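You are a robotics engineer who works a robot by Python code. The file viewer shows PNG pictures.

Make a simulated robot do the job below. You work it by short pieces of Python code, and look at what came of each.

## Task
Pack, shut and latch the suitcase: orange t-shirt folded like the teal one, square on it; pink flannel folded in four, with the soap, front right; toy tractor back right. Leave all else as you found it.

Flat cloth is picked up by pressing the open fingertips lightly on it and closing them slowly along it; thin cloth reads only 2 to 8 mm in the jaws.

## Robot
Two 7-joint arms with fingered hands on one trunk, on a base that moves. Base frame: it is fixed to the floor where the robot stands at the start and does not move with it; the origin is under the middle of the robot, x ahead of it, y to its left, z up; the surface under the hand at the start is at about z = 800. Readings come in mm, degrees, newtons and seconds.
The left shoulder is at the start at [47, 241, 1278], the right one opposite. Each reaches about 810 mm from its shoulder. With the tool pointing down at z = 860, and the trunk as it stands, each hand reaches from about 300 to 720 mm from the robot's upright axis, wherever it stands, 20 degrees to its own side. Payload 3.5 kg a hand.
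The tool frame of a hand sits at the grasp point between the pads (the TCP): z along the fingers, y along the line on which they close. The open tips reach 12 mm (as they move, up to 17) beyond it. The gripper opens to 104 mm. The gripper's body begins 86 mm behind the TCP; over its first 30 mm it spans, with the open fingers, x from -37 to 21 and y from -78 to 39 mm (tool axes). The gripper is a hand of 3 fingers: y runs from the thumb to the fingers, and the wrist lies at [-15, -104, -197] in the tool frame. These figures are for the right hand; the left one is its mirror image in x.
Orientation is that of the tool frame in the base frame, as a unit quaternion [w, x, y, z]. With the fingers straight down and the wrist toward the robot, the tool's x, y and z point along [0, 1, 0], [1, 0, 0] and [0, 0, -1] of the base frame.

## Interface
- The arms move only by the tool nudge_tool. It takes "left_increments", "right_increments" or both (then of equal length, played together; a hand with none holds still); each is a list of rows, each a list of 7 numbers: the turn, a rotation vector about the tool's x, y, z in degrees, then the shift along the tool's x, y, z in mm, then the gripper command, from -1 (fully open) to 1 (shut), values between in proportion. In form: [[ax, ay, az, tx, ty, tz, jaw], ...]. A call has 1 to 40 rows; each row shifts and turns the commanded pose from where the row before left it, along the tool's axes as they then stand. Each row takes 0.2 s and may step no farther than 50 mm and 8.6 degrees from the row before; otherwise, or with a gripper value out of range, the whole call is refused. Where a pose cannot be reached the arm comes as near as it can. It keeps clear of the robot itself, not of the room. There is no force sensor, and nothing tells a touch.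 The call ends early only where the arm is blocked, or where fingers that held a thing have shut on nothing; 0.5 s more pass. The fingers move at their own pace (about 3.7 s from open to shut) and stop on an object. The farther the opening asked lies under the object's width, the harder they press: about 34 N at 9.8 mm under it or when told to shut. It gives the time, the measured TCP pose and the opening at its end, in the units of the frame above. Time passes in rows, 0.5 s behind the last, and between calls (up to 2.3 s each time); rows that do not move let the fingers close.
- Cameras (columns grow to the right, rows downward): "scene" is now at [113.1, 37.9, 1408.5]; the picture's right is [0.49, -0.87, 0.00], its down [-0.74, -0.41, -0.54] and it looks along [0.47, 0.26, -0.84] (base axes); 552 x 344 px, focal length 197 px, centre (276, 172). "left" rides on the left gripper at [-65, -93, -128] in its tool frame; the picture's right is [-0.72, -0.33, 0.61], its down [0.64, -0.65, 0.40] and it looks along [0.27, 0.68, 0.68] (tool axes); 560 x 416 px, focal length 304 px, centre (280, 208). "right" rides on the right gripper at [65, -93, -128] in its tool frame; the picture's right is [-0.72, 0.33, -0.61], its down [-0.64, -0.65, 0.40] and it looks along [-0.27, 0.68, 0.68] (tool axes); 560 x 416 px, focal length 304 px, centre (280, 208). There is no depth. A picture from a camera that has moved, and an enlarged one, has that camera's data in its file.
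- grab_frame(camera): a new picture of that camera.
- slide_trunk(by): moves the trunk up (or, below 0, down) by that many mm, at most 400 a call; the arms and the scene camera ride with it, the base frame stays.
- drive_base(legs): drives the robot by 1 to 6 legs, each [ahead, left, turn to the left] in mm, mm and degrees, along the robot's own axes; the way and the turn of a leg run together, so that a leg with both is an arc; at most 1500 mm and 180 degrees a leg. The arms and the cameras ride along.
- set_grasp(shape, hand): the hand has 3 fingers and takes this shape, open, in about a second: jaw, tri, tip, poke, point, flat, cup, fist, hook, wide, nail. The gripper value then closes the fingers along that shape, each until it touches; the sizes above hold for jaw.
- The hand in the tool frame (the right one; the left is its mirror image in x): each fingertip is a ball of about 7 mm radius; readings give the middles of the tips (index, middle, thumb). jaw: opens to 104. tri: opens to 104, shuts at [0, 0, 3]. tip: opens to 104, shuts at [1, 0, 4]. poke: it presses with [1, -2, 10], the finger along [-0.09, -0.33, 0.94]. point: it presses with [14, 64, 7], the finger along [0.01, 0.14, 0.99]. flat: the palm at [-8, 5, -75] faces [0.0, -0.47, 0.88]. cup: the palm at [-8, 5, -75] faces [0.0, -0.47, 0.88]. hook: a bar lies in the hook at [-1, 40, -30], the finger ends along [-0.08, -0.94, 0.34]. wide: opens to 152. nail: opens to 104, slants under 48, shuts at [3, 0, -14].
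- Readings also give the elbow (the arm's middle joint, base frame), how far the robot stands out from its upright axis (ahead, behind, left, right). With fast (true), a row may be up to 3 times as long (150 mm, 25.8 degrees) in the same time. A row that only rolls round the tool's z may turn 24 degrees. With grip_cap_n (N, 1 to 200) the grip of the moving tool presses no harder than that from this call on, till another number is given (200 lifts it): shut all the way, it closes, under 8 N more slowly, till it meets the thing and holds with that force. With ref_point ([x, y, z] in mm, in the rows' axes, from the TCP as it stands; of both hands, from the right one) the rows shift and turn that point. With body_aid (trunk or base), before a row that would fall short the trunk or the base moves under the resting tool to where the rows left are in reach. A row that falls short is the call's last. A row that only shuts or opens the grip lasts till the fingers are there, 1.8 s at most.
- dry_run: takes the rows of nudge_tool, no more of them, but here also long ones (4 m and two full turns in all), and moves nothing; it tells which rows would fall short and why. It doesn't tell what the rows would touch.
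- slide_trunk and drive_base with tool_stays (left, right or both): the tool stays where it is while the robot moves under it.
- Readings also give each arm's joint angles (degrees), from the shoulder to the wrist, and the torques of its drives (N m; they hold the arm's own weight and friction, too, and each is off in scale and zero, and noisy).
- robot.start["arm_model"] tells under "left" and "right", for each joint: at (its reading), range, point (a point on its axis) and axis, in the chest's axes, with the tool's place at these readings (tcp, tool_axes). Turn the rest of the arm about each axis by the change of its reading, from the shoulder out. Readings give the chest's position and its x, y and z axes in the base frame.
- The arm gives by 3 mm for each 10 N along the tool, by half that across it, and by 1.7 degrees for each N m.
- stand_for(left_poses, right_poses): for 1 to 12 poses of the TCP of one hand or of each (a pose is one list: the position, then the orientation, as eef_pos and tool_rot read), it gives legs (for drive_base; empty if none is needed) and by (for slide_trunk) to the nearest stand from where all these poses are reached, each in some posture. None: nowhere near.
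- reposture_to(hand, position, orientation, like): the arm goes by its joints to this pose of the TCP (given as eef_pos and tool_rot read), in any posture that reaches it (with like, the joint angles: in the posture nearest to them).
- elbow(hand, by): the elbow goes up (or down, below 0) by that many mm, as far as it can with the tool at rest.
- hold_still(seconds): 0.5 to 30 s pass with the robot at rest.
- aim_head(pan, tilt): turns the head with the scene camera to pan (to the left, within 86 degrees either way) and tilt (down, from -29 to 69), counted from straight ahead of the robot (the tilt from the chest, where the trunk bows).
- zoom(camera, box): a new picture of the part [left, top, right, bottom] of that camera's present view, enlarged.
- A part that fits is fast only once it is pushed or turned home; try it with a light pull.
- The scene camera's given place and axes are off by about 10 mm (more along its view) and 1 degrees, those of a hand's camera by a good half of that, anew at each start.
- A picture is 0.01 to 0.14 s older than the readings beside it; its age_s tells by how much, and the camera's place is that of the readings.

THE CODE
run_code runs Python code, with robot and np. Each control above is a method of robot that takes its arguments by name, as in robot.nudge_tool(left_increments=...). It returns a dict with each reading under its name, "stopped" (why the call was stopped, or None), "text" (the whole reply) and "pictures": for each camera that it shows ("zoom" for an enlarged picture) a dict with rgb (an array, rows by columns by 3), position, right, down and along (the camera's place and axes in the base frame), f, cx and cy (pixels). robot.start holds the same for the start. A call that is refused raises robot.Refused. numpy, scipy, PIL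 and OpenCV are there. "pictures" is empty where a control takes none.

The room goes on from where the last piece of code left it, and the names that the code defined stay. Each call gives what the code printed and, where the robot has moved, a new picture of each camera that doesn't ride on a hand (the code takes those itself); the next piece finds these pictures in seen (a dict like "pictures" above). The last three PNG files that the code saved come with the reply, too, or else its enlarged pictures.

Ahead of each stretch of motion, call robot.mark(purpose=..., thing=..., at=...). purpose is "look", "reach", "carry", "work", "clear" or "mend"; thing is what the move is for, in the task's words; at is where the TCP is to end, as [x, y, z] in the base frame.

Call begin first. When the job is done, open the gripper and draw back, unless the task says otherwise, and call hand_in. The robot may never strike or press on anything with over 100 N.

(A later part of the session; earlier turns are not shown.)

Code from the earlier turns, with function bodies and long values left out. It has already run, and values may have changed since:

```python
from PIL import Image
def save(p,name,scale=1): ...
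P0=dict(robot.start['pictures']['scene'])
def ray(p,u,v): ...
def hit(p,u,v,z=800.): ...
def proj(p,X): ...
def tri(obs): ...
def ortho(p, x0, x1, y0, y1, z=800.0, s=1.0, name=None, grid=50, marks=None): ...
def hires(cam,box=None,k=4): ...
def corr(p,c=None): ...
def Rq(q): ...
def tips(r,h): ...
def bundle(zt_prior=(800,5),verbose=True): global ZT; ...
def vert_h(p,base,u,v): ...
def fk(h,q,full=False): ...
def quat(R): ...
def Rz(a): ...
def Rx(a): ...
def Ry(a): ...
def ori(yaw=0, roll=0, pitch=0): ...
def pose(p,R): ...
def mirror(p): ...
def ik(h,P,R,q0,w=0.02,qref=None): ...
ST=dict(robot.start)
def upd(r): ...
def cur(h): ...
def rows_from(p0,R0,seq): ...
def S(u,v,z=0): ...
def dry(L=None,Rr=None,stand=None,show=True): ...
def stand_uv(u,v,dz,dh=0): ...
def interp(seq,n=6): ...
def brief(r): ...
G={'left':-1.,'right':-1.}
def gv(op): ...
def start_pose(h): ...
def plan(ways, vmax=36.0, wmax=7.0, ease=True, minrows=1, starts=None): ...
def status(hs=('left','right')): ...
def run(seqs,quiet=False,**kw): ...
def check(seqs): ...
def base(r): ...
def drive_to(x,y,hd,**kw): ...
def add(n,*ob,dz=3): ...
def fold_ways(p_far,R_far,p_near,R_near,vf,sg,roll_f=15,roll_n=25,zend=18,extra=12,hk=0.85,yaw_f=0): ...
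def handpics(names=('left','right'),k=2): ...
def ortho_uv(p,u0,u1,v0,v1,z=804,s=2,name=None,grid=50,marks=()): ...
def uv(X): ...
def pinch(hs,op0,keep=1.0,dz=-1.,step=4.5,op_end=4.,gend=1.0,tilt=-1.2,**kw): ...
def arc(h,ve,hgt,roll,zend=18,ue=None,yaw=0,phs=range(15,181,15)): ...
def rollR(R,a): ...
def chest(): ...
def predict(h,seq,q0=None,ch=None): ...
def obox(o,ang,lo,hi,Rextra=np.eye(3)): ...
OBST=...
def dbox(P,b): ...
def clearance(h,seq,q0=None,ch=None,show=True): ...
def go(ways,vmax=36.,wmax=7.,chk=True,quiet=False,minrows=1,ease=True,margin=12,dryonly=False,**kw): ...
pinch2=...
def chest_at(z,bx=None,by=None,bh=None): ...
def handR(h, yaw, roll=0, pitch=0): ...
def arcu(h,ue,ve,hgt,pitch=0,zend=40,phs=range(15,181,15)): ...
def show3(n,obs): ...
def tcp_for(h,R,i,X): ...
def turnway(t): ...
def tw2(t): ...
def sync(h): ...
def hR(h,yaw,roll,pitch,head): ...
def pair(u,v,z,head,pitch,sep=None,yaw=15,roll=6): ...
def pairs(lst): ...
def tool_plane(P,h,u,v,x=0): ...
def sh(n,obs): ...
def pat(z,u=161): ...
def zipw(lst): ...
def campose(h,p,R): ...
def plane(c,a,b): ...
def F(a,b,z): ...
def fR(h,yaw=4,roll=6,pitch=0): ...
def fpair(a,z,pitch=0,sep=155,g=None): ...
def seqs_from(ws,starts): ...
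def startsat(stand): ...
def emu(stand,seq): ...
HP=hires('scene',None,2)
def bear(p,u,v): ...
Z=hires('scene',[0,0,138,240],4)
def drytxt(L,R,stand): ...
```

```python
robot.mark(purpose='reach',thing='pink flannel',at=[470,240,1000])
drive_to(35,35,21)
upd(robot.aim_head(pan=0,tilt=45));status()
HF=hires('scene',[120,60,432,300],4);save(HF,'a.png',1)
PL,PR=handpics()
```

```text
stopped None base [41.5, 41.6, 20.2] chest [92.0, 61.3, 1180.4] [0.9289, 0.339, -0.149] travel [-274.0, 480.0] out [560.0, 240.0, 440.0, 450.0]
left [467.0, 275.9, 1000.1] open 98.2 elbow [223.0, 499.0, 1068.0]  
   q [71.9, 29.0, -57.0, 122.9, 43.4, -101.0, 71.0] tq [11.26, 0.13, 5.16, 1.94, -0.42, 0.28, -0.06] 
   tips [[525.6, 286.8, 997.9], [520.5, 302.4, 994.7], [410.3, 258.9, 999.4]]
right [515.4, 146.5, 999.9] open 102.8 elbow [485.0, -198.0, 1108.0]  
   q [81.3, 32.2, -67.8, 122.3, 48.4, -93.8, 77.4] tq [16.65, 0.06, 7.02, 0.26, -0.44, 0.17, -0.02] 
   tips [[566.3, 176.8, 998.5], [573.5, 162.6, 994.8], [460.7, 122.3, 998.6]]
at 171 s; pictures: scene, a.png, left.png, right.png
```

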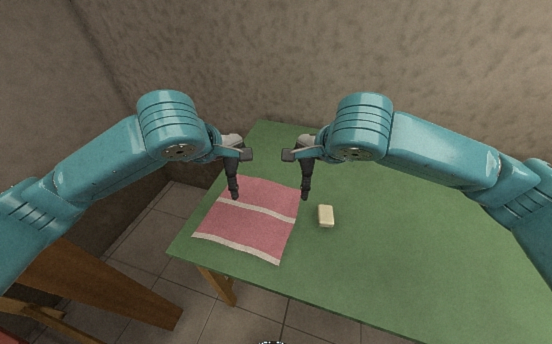

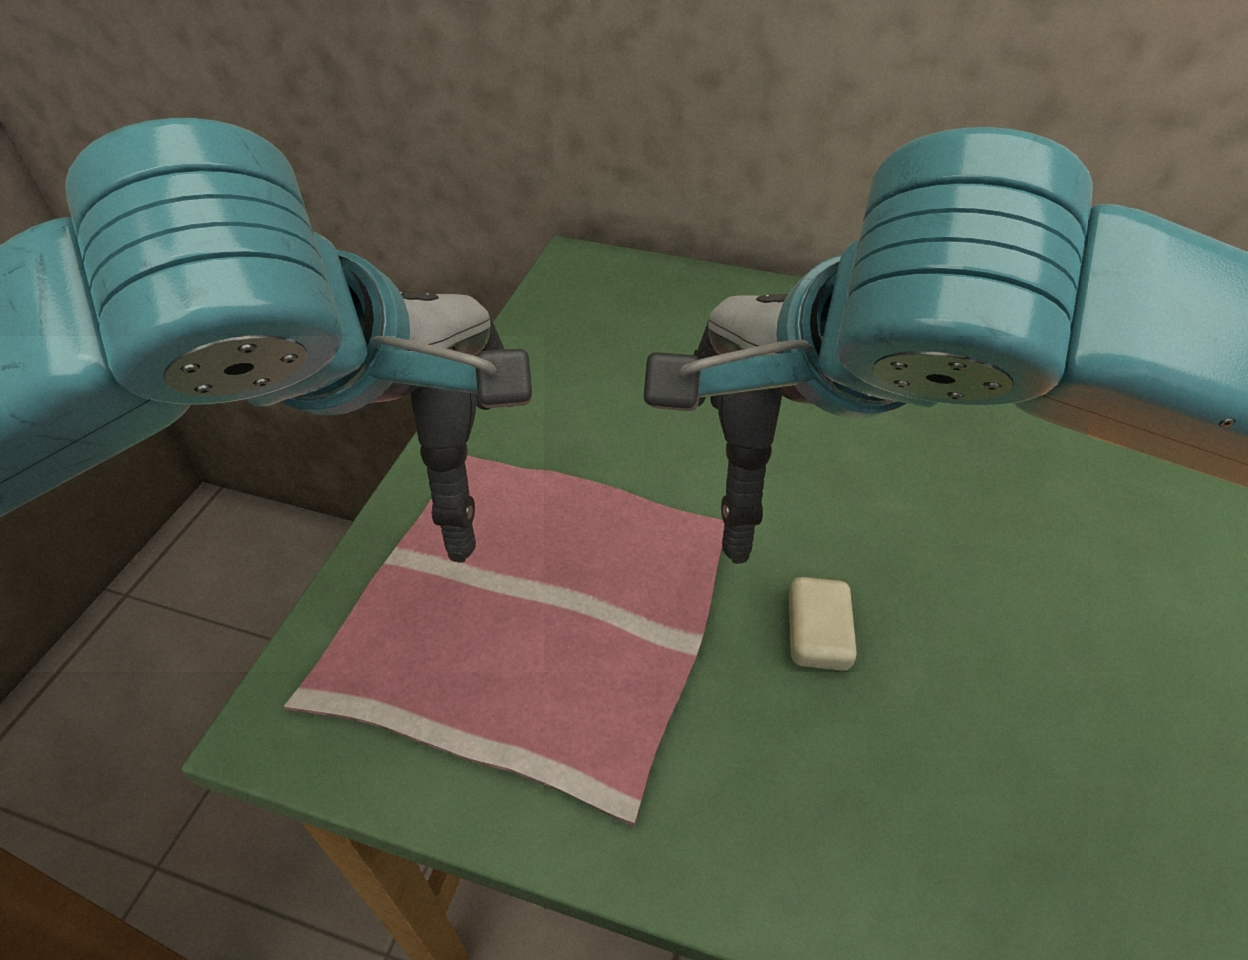

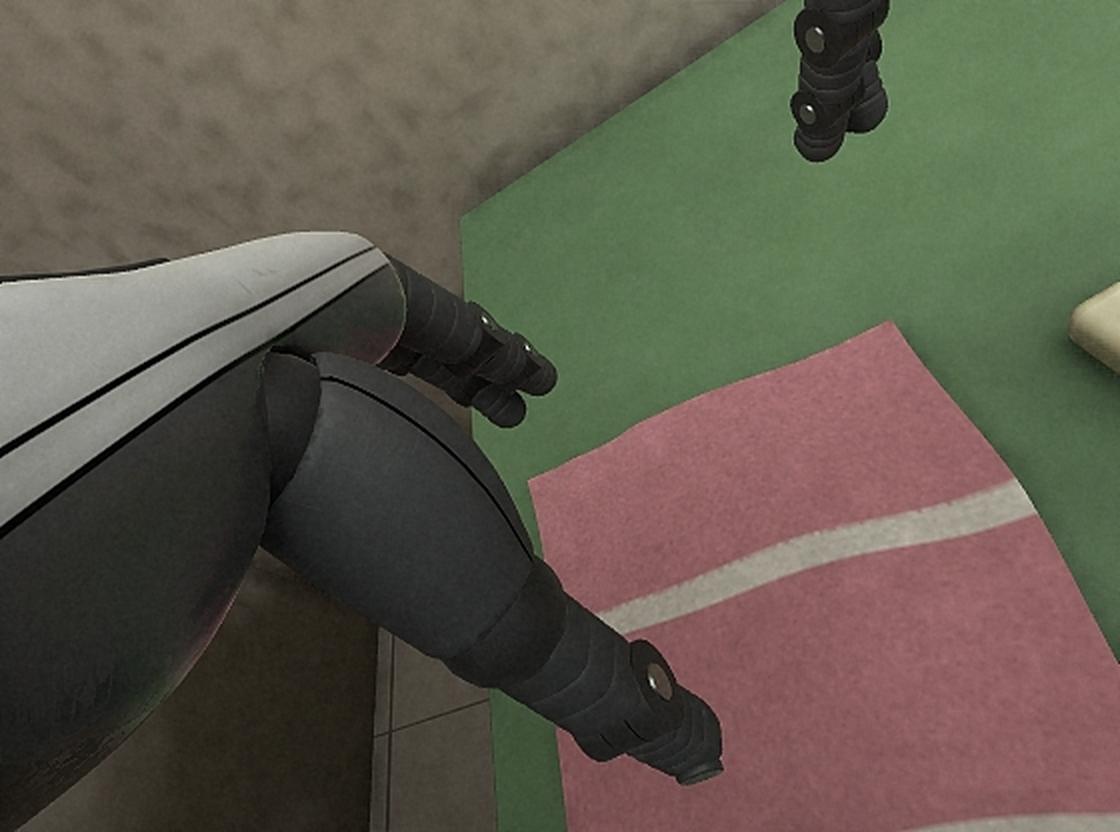

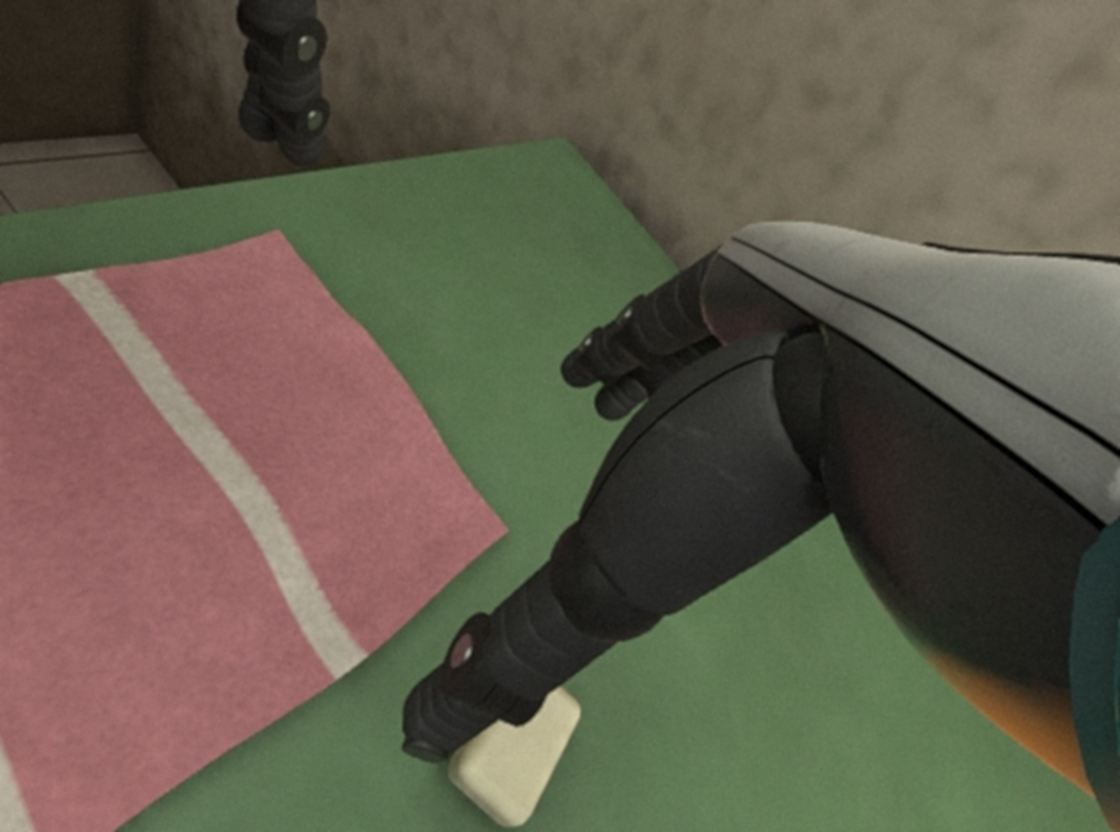

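```python
Fbr=sh('br',[(PL,890/2,321/2),(PR,509/2,532/2)])
Fbl=sh('bl',[(PL,528/2,481/2),(PR,279/2,230/2)])
sh('stripe r back',[(PL,1014/2,478/2),(PR,367/2,655/2),(HF,703,635)])
sh('stripe r front',[(PL,1037/2,512/2),(PR,337/2,679/2),(HF,696,656)])
sh('stripe l back',[(PR,95/2,270/2),(HF,397,548)])
for n,q in(('fl',(285,708)),('fr',(636,823))): print(n,hit(corr(HF),*q,804).round(1))
a=ortho(corr(HF),330,680,0,450,804,2,None,50);b=ortho(corr(PR),330,680,0,450,804,2,None,50);c=ortho(corr(PL),330,680,0,450,804,2,None,50)
for n,i in(('a',a),('b',b),('c',c)): Image.fromarray(i).save(n+'.png')
```

```text
br [638.3 151.8 798.6] uv [245.8 367.1] [[-0.2, -0.3], [-0.2, 0.2]]
bl [622.  408.8 810. ] uv [244.4 624.6] [[0.1, 0.1], [0.1, -0.1]]
stripe r back [520.3 142.6 803.7] uv [127.5 364.7] [[-0.1, -0.4], [0.1, 0.3], [-0.6, 0.2]]
stripe r front [502.3 142.2 802.5] uv [109.5 365.3] [[-0.3, -0.4], [-0.3, 0.3], [0.0, 0.0]]
stripe l back [512.7 407.9 800.5] uv [135.2 630. ] [[-0.1, 0.4], [-0.2, -0.5]]
fl [359.8 404.1 804. ]
fr [373.3 144.1 804. ]
at 171 s; pictures: a.png, b.png, c.png
```

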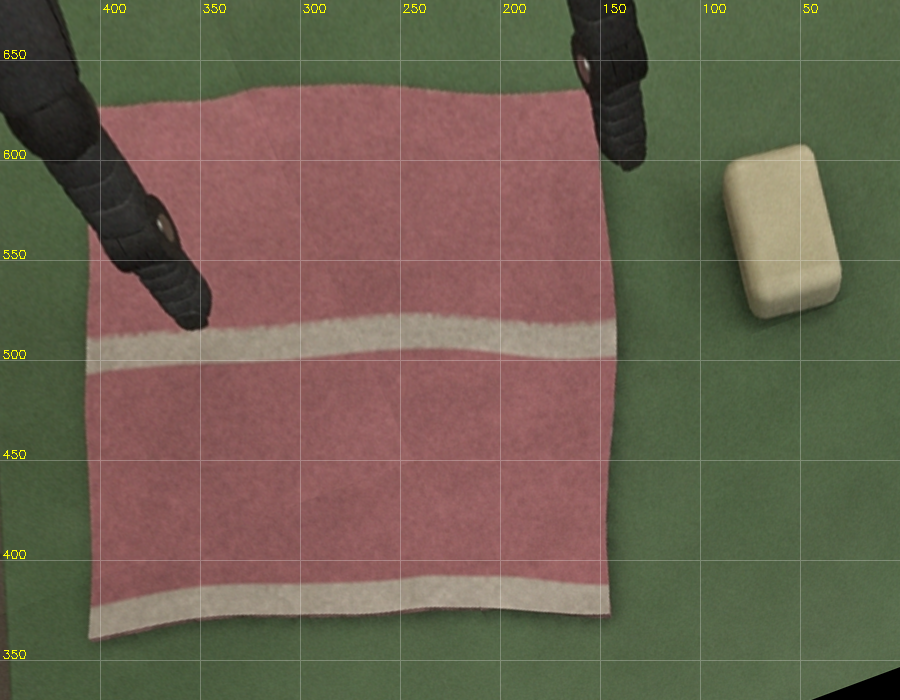

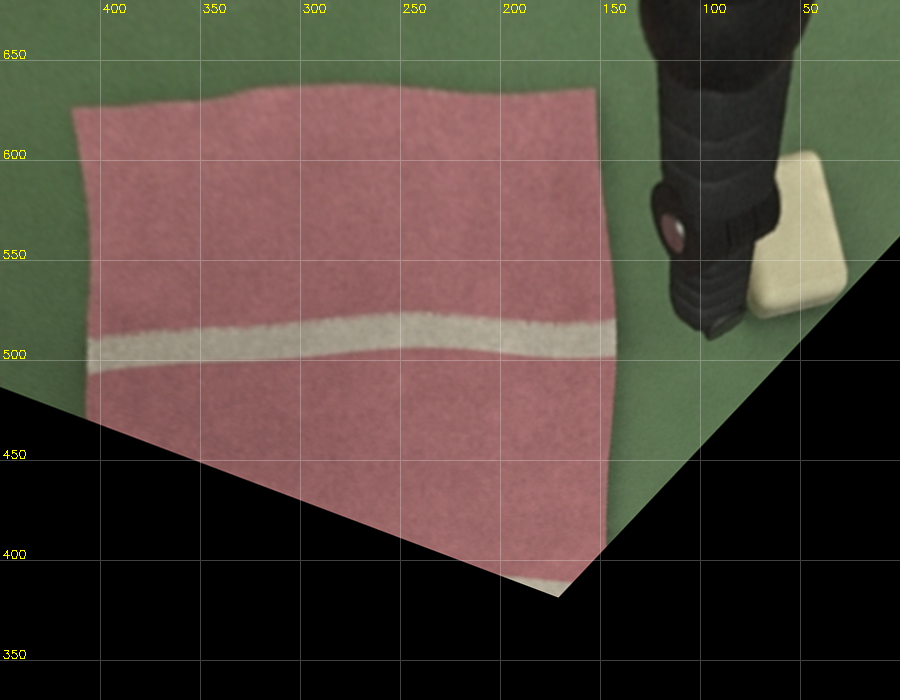

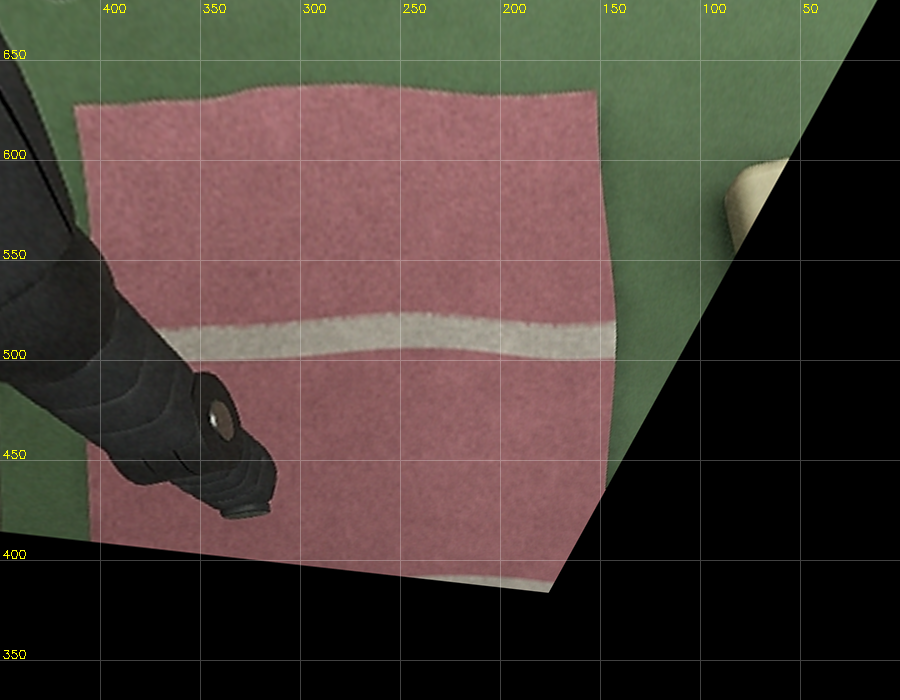

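```python
Fc=np.array([501.8,274.5,0.]);FH=1.7
sync('left');sync('right')
robot.mark(purpose='reach',thing='pink flannel',at=list(map(float,F(0,0,13))))
w1=fpair(-3,85,g=gv(42));w2=fpair(0,24,g=gv(42))
go({h:[w1[h],w2[h]] for h in w1},vmax=24,minrows=11,grip_cap_n=10)
print(ST['left_fingertips'],ST['right_fingertips'])
```

```text
dry: every row is in reach
left clear {'upper': (45, 'post', 5), 'fore': (51, 'post', 5), 'wrist': (108, 'table', 10), 'cam': (127, 'table', 10)} end q [ 55.  39. -62. 101.  42. -59.  36.] elbow [ 148.  521. 1016.] ikerr 0.0
right clear {'upper': (161, 'table', 10), 'fore': (162, 'table', 10), 'wrist': (108, 'table', 10), 'cam': (127, 'table', 10)} end q [ 67.  16. -86. 103.  22. -92. 100.] elbow [ 452. -125. 1024.] ikerr 0.0
rows 11 t 174.6
left [499.5, 350.7, 824.2] open 41.0 elbow [148.0, 520.0, 1016.0]  err [-0.  -1.3  0.2] 0.3deg 
   q [55.1, 39.1, -61.6, 101.0, 42.7, -59.3, 35.9] tq [11.35, 1.44, 5.58, 3.6, -0.17, 0.4, -0.03] 
   tips [[526.7, 343.9, 821.2], [527.5, 360.1, 818.6], [471.3, 351.3, 820.8]]
right [504.1, 196.1, 824.0] open 41.2 elbow [451.0, -127.0, 1024.0]  err [ 0.  -0.9  0. ] 0.3deg 
   q [66.8, 16.8, -85.4, 103.3, 22.1, -92.0, 99.6] tq [16.13, -0.56, 6.36, 1.62, -0.52, -0.02, -0.05] 
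   tips [[531.6, 205.5, 820.3], [533.1, 188.8, 819.1], [475.4, 193.8, 820.8]]
[[-5.4, 27.5, 3.6], [11.0, 27.6, 4.4], [-0.1, -28.2, 3.5]] [[6.1, 28.3, 4.3], [-10.7, 28.1, 3.7], [0.3, -28.8, 3.3]]
at 175 s; pictures: scene
```

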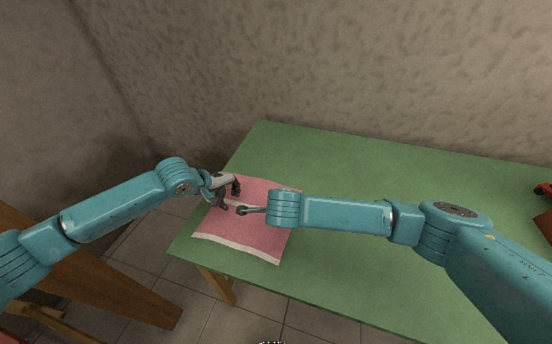

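```python
robot.mark(purpose='work',thing='pink flannel',at=list(map(float,F(0,0,13))))
w=fpair(0,14.3,pitch=0.7)
go({h:[w[h]] for h in w},minrows=3,grip_cap_n=10)
```

```text
dry: every row is in reach
left clear {'upper': (58, 'post', 0), 'fore': (64, 'post', 0), 'wrist': (97, 'table', 2), 'cam': (116, 'table', 2)} end q [ 54.  39. -62. 100.  41. -57.  36.] elbow [ 145.  519. 1012.] ikerr 0.0
right clear {'upper': (157, 'table', 2), 'fore': (151, 'table', 2), 'wrist': (97, 'table', 2), 'cam': (116, 'table', 2)} end q [ 66.  16. -87. 102.  20. -91. 100.] elbow [ 449. -124. 1020.] ikerr 0.0
rows 3 t 175.7
left [500.2, 350.7, 815.7] open 41.2 elbow [147.0, 518.0, 1012.0]  err [ 0.7 -1.3  1.4] 0.4deg 
   q [54.1, 38.8, -61.9, 100.2, 41.3, -57.9, 35.9] tq [9.55, 2.21, 4.68, 3.32, -0.03, 0.23, -0.03] 
   tips [[527.5, 343.9, 812.9], [527.3, 359.7, 810.5], [472.0, 351.3, 812.1]]
right [504.4, 195.8, 815.2] open 41.2 elbow [449.0, -126.0, 1020.0]  err [ 0.3 -1.2  0.9] 0.3deg 
   q [66.0, 16.5, -86.2, 102.3, 20.5, -91.3, 99.9] tq [14.98, -1.16, 5.53, 1.43, -0.25, -0.09, -0.02] 
   tips [[531.9, 205.2, 811.8], [533.4, 188.5, 810.7], [475.7, 193.5, 811.7]]
at 176 s; pictures: scene
```

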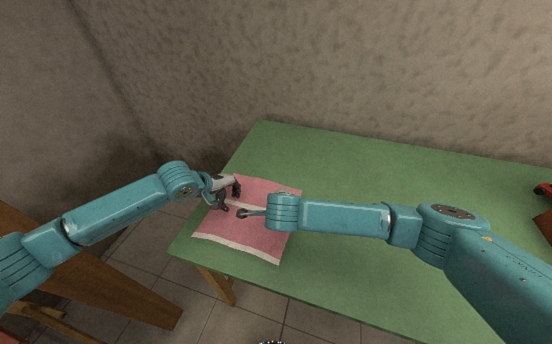

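```python
pinch2({'left':(0,-0.6,4),'right':(0,-0.8,4)},grip_cap_n=10)
PL,PR=handpics()
```

```text
rows 12 t 178.9
left [500.4, 350.3, 815.4] open 11.5 elbow [143.0, 519.0, 1010.0]  err [ 0.9 -1.7  1.7] 0.3deg 
   q [53.2, 39.2, -61.6, 101.0, 39.7, -56.5, 36.5] tq [9.69, 2.83, 4.63, 3.01, -0.09, 0.07, -0.09] 
   tips [[508.8, 343.8, 814.0], [512.9, 360.5, 812.0], [495.4, 349.2, 813.9]]
right [504.7, 196.2, 814.4] open 12.5 elbow [448.0, -125.0, 1018.0]  err [ 0.6 -0.8  0.9] 0.3deg 
   q [65.7, 16.4, -86.8, 102.6, 18.7, -91.7, 101.0] tq [14.63, -0.85, 5.39, 1.48, -0.25, -0.16, -0.07] 
   tips [[513.7, 203.2, 812.4], [518.8, 186.8, 810.7], [498.2, 197.1, 812.7]]
left [[-5.9, 8.6, 2.3], [11.0, 12.0, 2.6], [-1.1, -5.0, 1.5]]
right [[5.8, 9.5, 2.9], [-11.1, 13.0, 2.9], [1.3, -6.4, 1.6]]
at 179 s; pictures: scene, left.png, right.png
```

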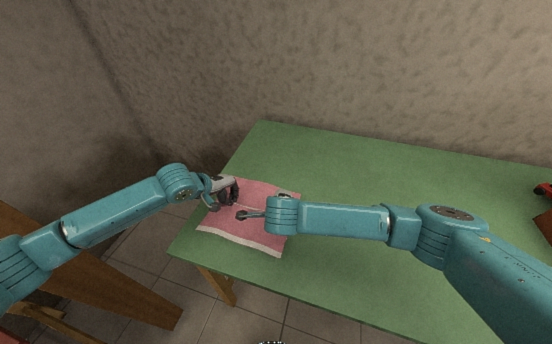

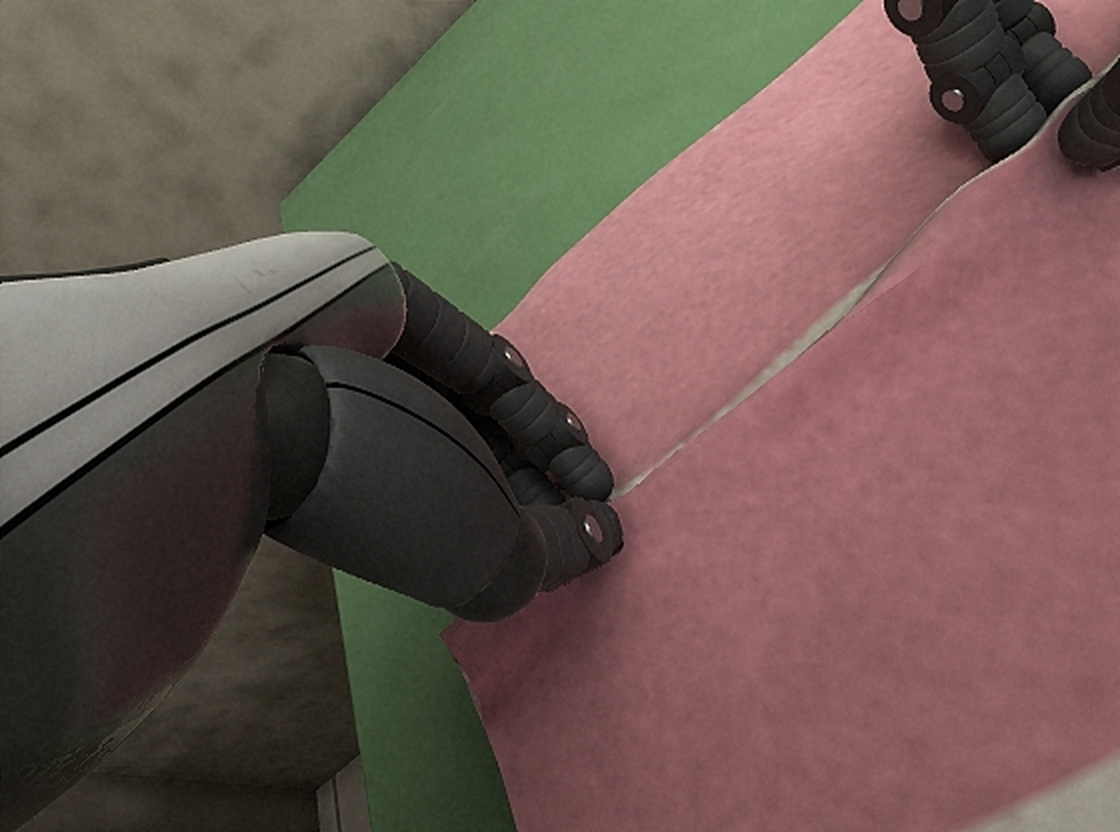

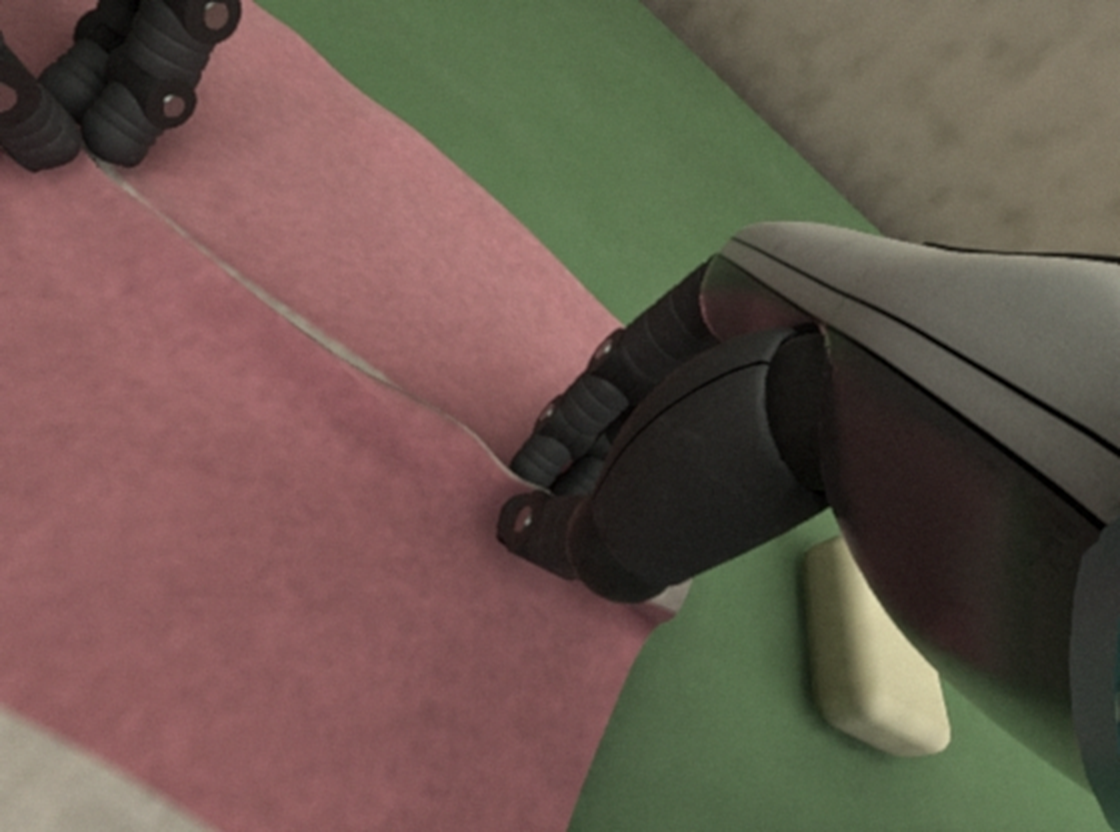

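```python
robot.mark(purpose='work',thing='pink flannel',at=list(map(float,F(0,-15,150))))
def shift(h,d): 
    p,R=start_pose(h);return (p+Rz(FH)@np.array(d,float),R,None)
go({h:[shift(h,[0,0,25]),shift(h,[0,-3,80]),shift(h,[0,-15,137])] for h in('left','right')},vmax=16,grip_cap_n=10)
PL,PR=handpics()
HF=hires('scene',[160,100,400,300],4);save(HF,'a.png',1)
```

```text
dry: every row is in reach
left clear {'upper': (45, 'post', 8), 'fore': (51, 'post', 8), 'wrist': (102, 'table', 0), 'cam': (120, 'table', 0)} end q [ 67.  40. -56. 111.  51. -75.  40.] elbow [ 173.  532. 1060.] ikerr 0.0
right clear {'upper': (157, 'table', 0), 'fore': (154, 'table', 0), 'wrist': (102, 'table', 0), 'cam': (120, 'table', 0)} end q [  77.   18.  -75.  115.   33. -108.   97.] elbow [ 476. -125. 1076.] ikerr 0.0
STOPPED stopped in row 6 (left hand): the held thing left the tool; the commanded pose is now the measured one
time_s: 180.5
left_eef_pos: [499.9, 348.8, 885.5]
left_tool_rot: [0.048, 0.721, 0.691, -0.027]
left_opening: 0.0
left_shape: jaw
left_fingertips: [[-6.6, 5.0, 4.1], [11.4, 4.5, 3.4], [0.4, -3.7, 2.1]]
left_joint angles: [59.2, 40.7, -58.3, 107.8, 45.5, -66.3, 37.7]
left_joint torques: [11.34, 1.92, 5.79, 3.37, -0.05, 0.42, -0.07]
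left_elbow: [153.0, 530.1, 1034.0]
right_eef_pos: [505.0, 193.9, 884.9]
right_tool_rot: [-0.029, 0.671, 0.739, 0.048]
right_opening: 12.0
right_shape: jaw
right_fingertips: [[5.8, 9.9, 2.1], [-11.0, 10.3, 2.9], [1.3, -6.4, 1.6]]
right_joint angles: [71.5, 17.0, -81.4,
rows 11 t 180.5
left [499.9, 348.8, 885.5] open 0.0 elbow [153.0, 530.1, 1034.0]  
   q [59.2, 40.7, -58.3, 107.8, 45.5, -66.3, 37.7] tq [11.34, 1.92, 5.79, 3.37, -0.05, 0.42, -0.07] 
   tips [[504.7, 341.6, 882.3], [505.0, 359.6, 881.1], [496.3, 349.1, 883.3]]
right [505.0, 193.9, 884.9] open 12.0 elbow [464.0, -123.0, 1046.0]  
   q [71.5, 17.0, -81.4, 109.7, 25.9, -100.2, 98.8] tq [16.77, -1.39, 6.3, 1.14, -0.51, -0.09, 0.0] 
   tips [[514.3, 200.8, 883.8], [516.4, 184.3, 881.2], [498.5, 194.8, 883.2]]
at 181 s; pictures: scene, left.png, right.png, a.png
```

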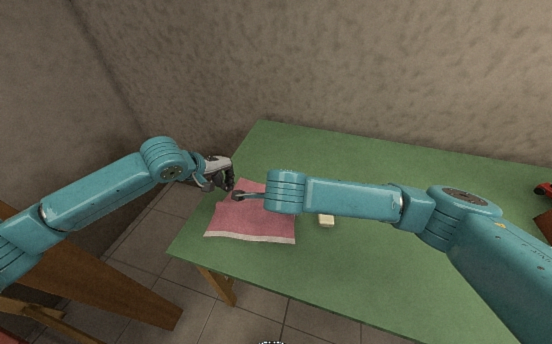

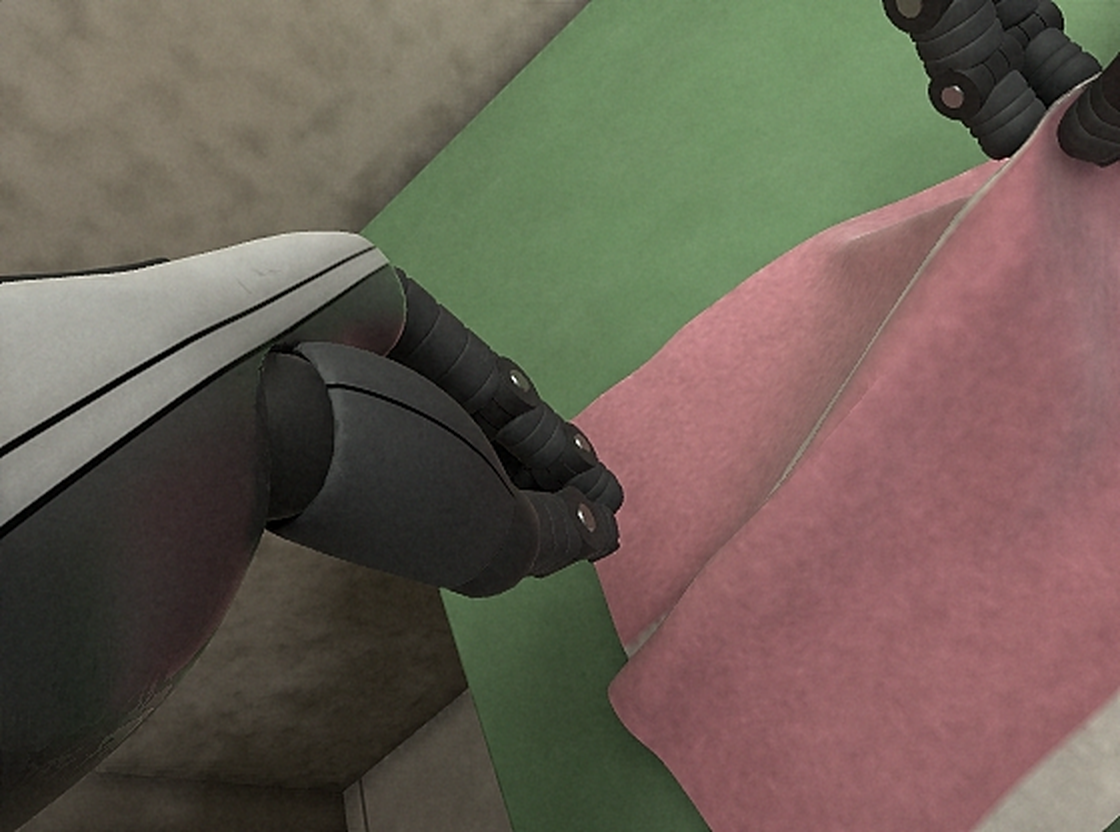

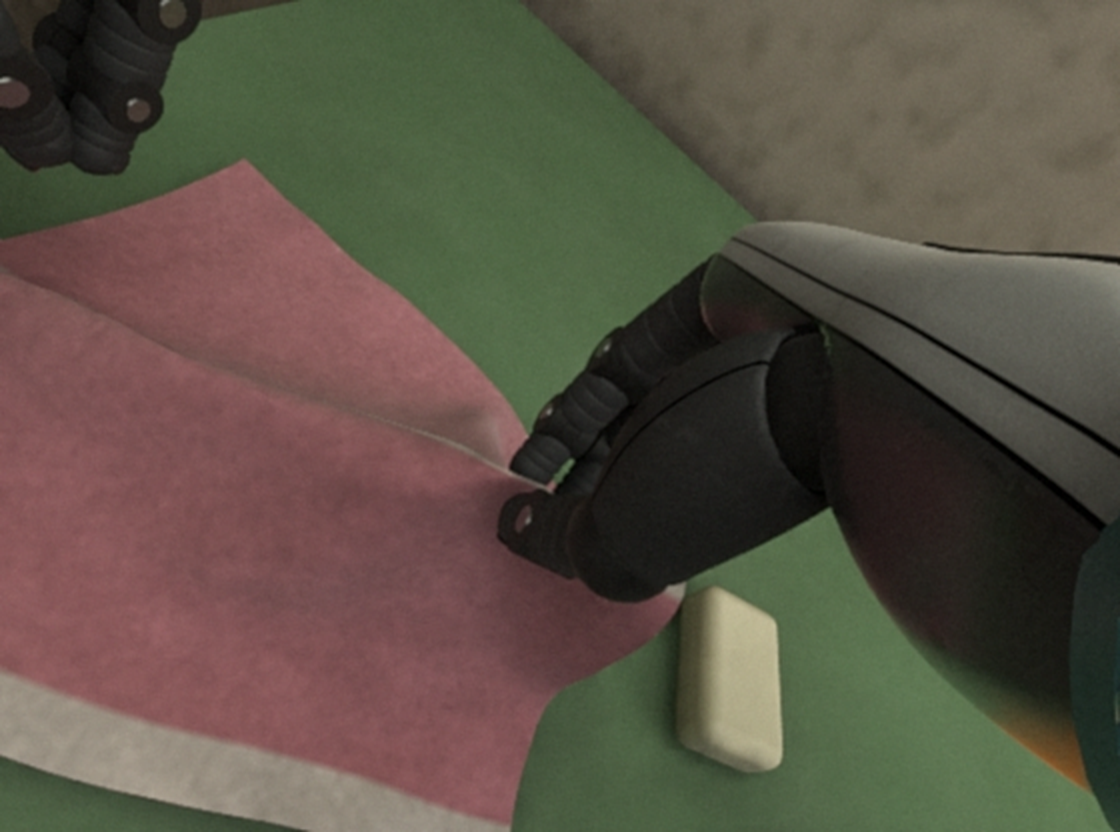

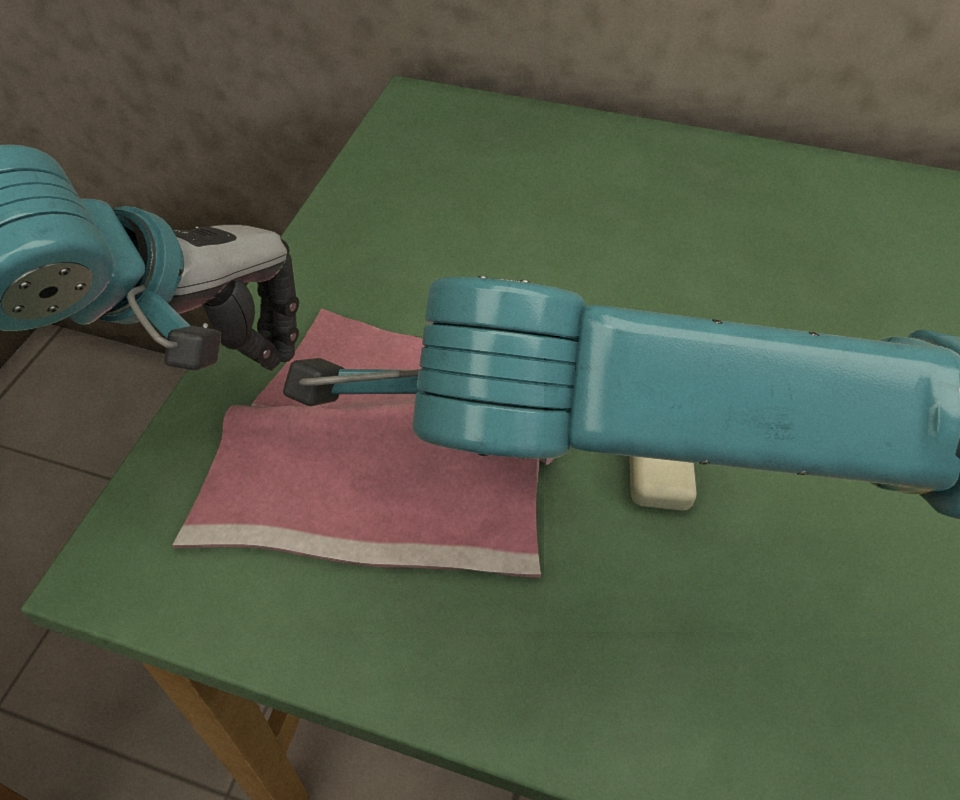

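```python
def curve3(pA,ptsA,pB,polyB,n=200):
    polyB=np.array(polyB,float);s=np.r_[0,np.cumsum(np.linalg.norm(np.diff(polyB,axis=0),axis=1))];t=np.linspace(0,s[-1],n)
    Q=np.stack([np.interp(t,s,polyB[:,0]),np.interp(t,s,polyB[:,1])],1);out=[]
    for a in ptsA:
        best=min(((sum(np.linalg.norm(x) for x in e),X,q) for q in Q for X,e in[tri([(corr(pA),*a),(corr(pB),*q)])]),key=lambda x:x[0])
        print(a,best[1].round(1),round(best[0],1),best[2].round());out.append(best[1])
    return out
_=curve3(PL,np.array([(950,225),(880,322),(790,470),(700,570),(660,622)])/2,PR,np.array([(0,268),(90,307),(180,355),(330,407),(430,435),(500,465)])/2)
_=curve3(PL,np.array([(880,322),(790,470),(700,570),(660,622),(625,660)])/2,HF,[(228,407),(260,405),(340,408),(415,408)])
sh('front-left of ridge',[(PL,610/2,690/2),(HF,226,412)])
sh('bl corner',[(PR,245/2,158/2),(HF,323,309)])
ZL=hires('left',[260,200,420,360],5);save(ZL,'a.png',1)
```

```text
[475.  112.5] [512.4 224.  871.3] 0.0 [225. 222.]
[440. 161.] [515.2 248.4 851.5] 0.0 [185. 209.]
[395. 235.] [500.1 296.7 840.3] 0.0 [102. 182.]
[350. 285.] [500.2 340.4 822.5] 0.2 [ 41. 152.]
[330. 311.] [496.9 363.6 815.7] 0.0 [  5. 136.]
[440. 161.] [519.1 245.7 843.9] 3.5 [415. 408.]
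[395. 235.] [496.6 297.1 846.3] 0.2 [341. 408.]
[350. 285.] [500.  340.4 822.9] 0.0 [297. 406.]
[330. 311.] [494.6 362.3 820.5] 0.0 [269. 405.]
[312.5 330. ] [500.  386.8 801.2] 0.2 [251. 406.]
front-left of ridge [486.9 395.9 809. ] uv [108.8 619.5] [[0.1, 6.1], [4.3, -2.9]]
bl corner [610.9 376.4 810.3] uv [231.4 592.8] [[0.2, 0.1], [-0.2, 0.0]]
at 181 s; pictures: a.png
```

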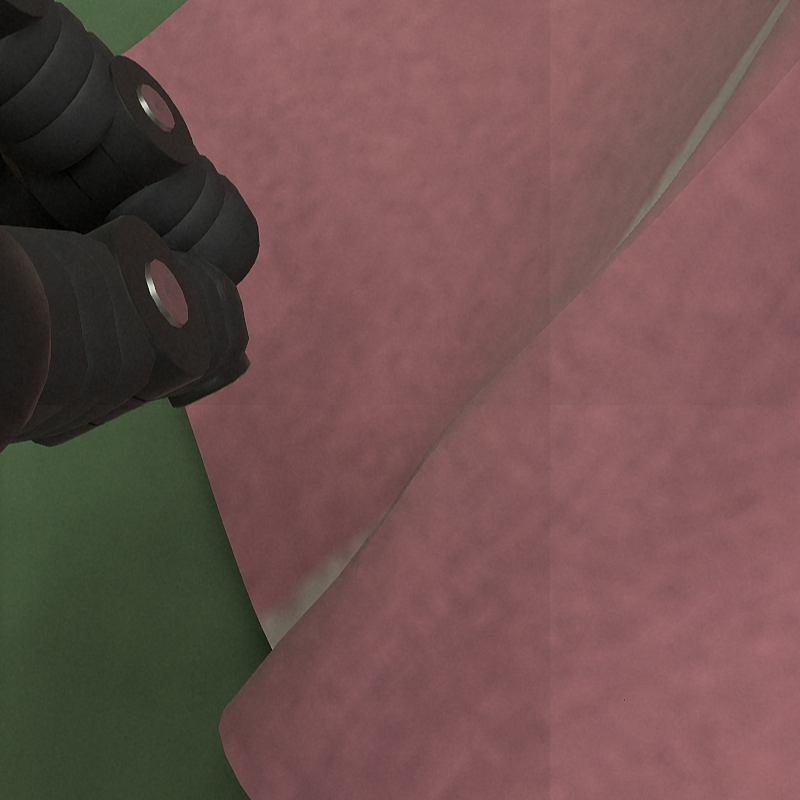

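```python
for n,q in(('fl',(173,546)),('fr',(541,576)),('f mid',(300,556)),('f mid2',(250,548))): print(n,hit(corr(HF),*q,804).round(1))
print('stripe at left edge back',hit(corr(PL),260+265/5,200+615/5,804).round(1),'hidden at',hit(corr(PL),260+272/5,200+650/5,804).round(1))
a=ortho(corr(HF),350,650,120,430,804,2.5,None,25);b=ortho(corr(PR),350,650,120,430,804,2.5,None,25);c=ortho(corr(PL),350,650,120,430,804,2.5,None,25)
for n,i in(('a',a),('b',b),('c',c)): Image.fromarray(i).save(n+'.png')
```

```text
fl [372.9 373.  804. ]
fr [443.3 121.1 804. ]
f mid [397.8 284.8 804. ]
f mid2 [390.7 320.9 804. ]
stripe at left edge back [502.8 383.  804. ] hidden at [497.8 384.4 804. ]
at 181 s; pictures: a.png, b.png, c.png
```

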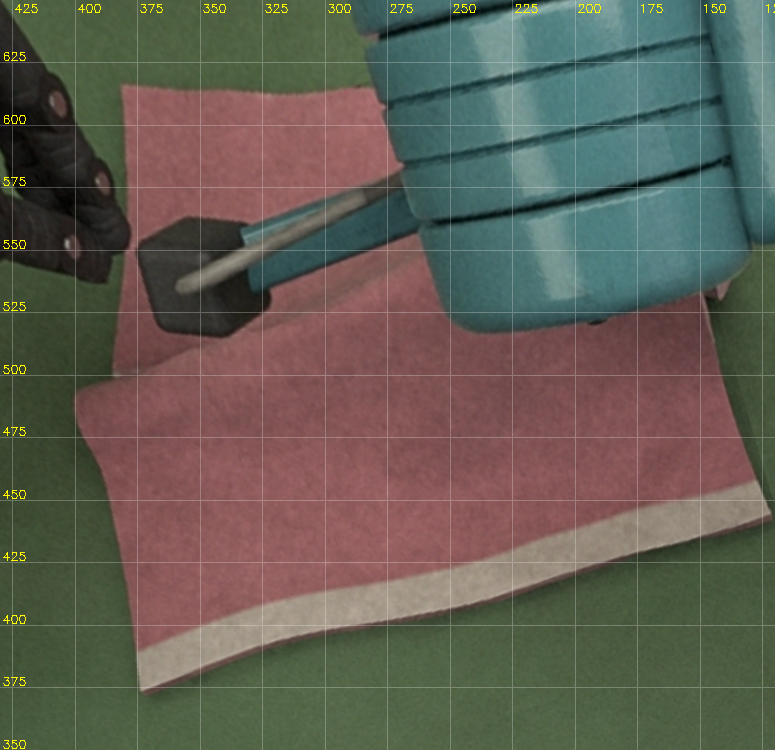

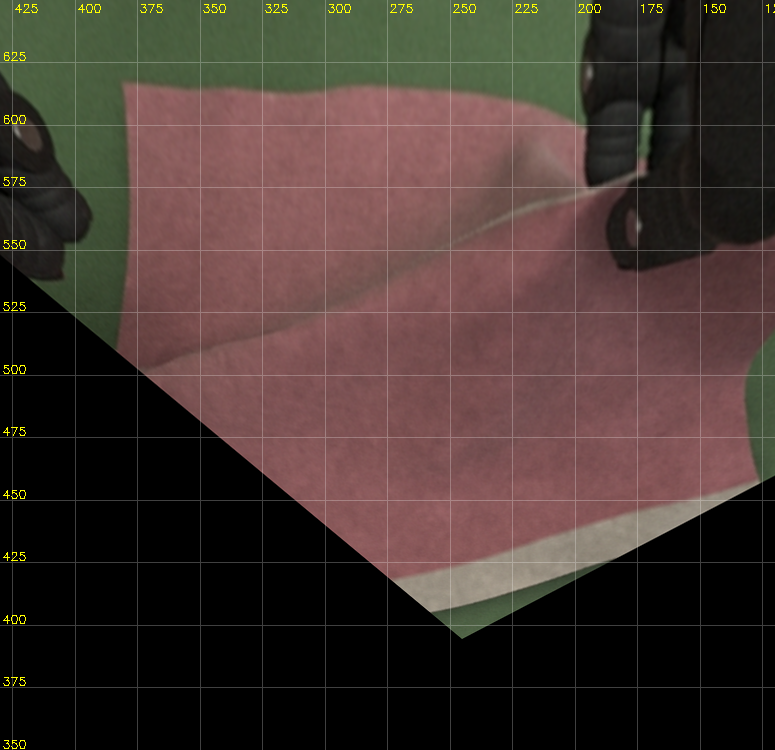

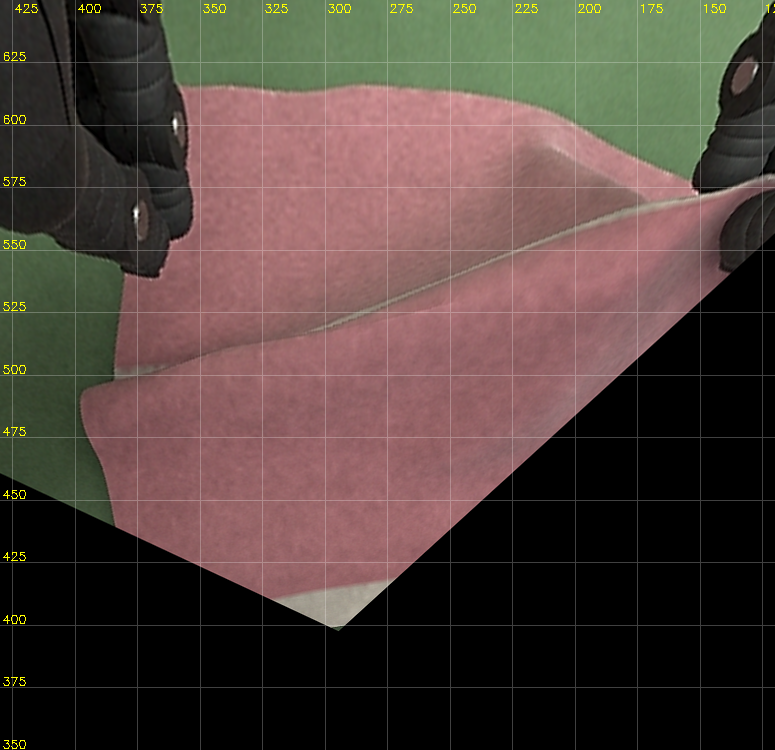

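```python
robot.mark(purpose='mend',thing='pink flannel',at=[499,335,813])
RL=fR('left',3,5,0.7)
G['left']=gv(1.0);G['right']=gv(1.0)
go({'left':[(np.array([499,341,868]),RL,gv(44)),(np.array([499,335,842]),RL,gv(44)),(np.array([499,335,814.]),RL,gv(44))]},vmax=9,minrows=11,grip_cap_n=10)
PL,PR=handpics()
```

```text
dry: every row is in reach
left clear {'upper': (49, 'post', 0), 'fore': (55, 'post', 0), 'wrist': (98, 'table', 10), 'cam': (115, 'table', 10)} end q [ 53.  37. -62. 102.  36. -61.  40.] elbow [ 151.  511. 1005.] ikerr 0.0
rows 11 t 183.2
left [499.3, 335.1, 815.1] open 44.8 elbow [151.0, 510.0, 1003.0]  err [0.3 0.1 1.1] 0.2deg 
   q [52.9, 36.7, -61.6, 102.2, 36.4, -60.9, 39.5] tq [9.63, 1.6, 4.41, 3.26, -0.07, 0.18, -0.06] 
   tips [[527.8, 327.6, 811.8], [528.8, 344.8, 810.4], [470.0, 336.0, 811.3]]
at 183 s; pictures: scene, left.png, right.png
```

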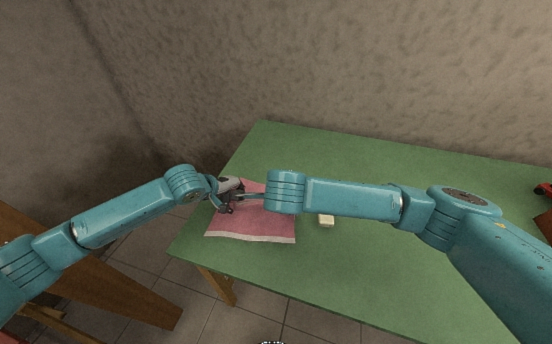

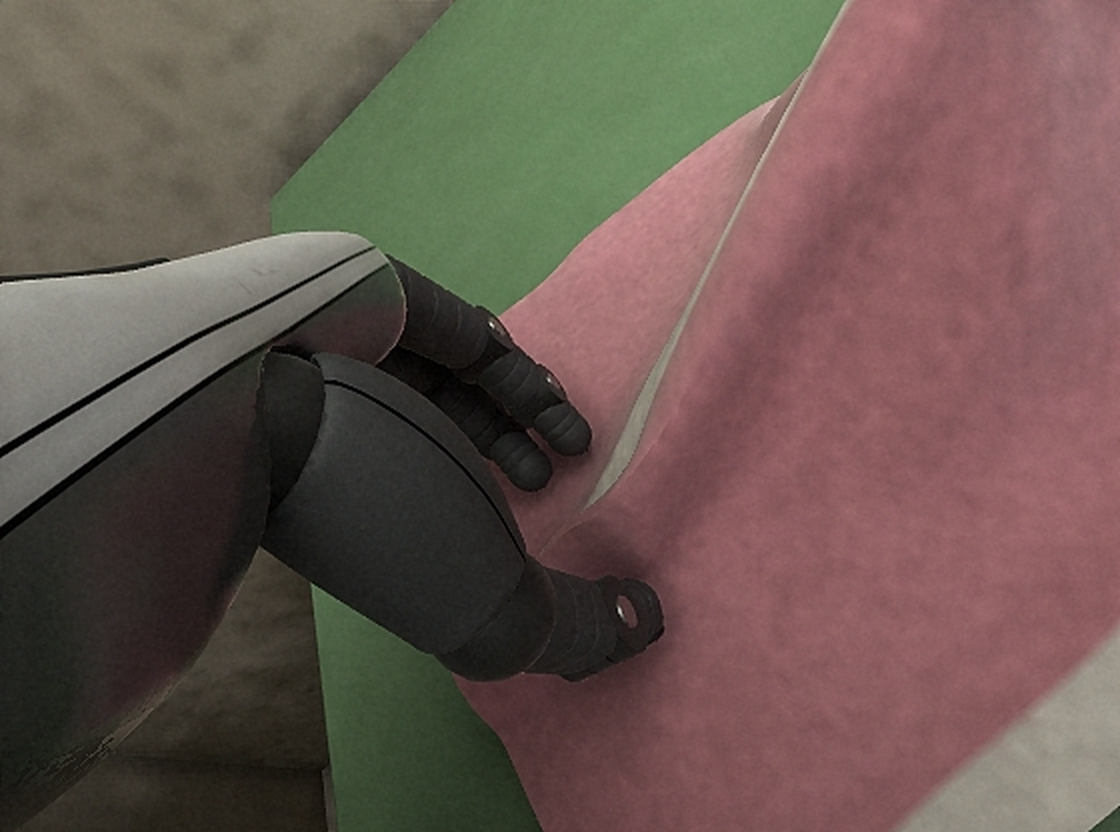

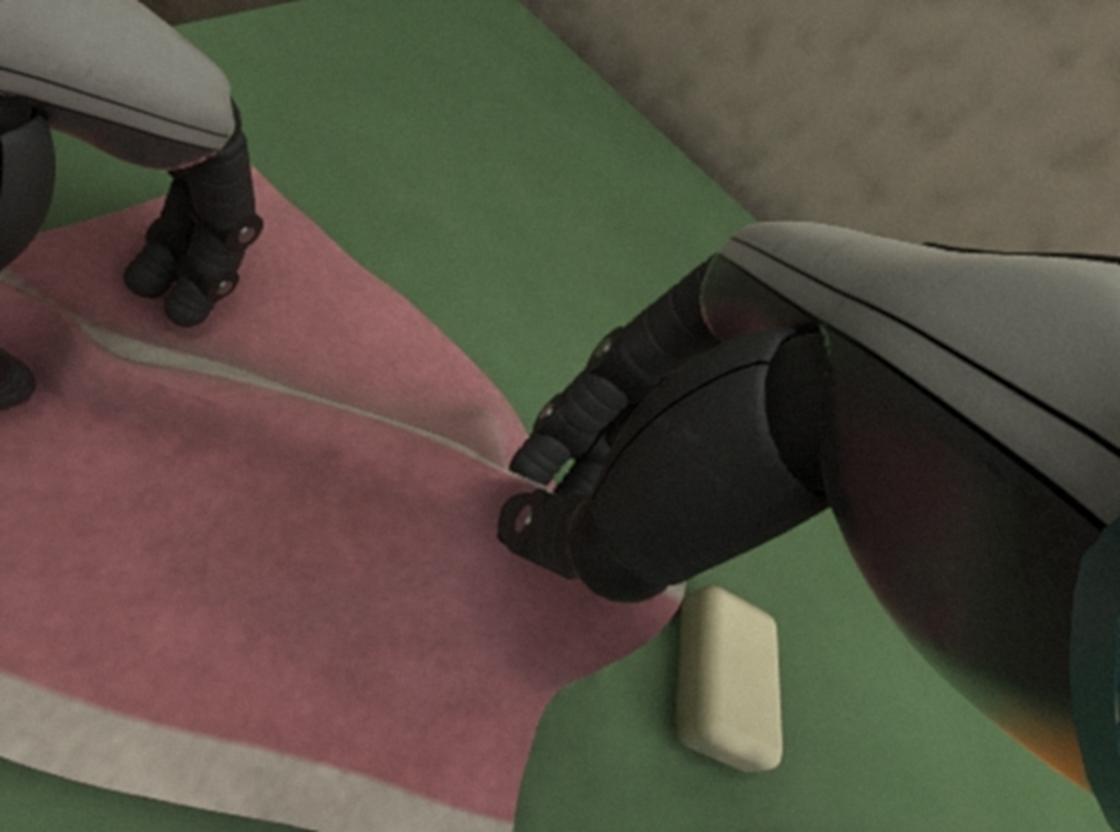

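```python
pinch2({'left':(0,-0.5,4)},grip_cap_n=10)
PL,PR=handpics()
```

```text
rows 13 t 186.4
left [498.9, 334.7, 814.3] open 12.8 elbow [148.0, 510.0, 1002.0]  err [-0.1 -0.3  0.8] 0.3deg 
   q [52.3, 36.9, -61.6, 102.9, 34.9, -60.4, 40.1] tq [9.49, 1.79, 4.59, 3.21, -0.02, 0.18, -0.07] 
   tips [[510.1, 328.3, 812.0], [511.3, 345.2, 811.5], [491.8, 333.5, 813.3]]
left [[-5.9, 11.3, 3.1], [11.0, 12.1, 2.3], [-1.3, -7.1, 0.9]]
at 187 s; pictures: scene, left.png, right.png
```

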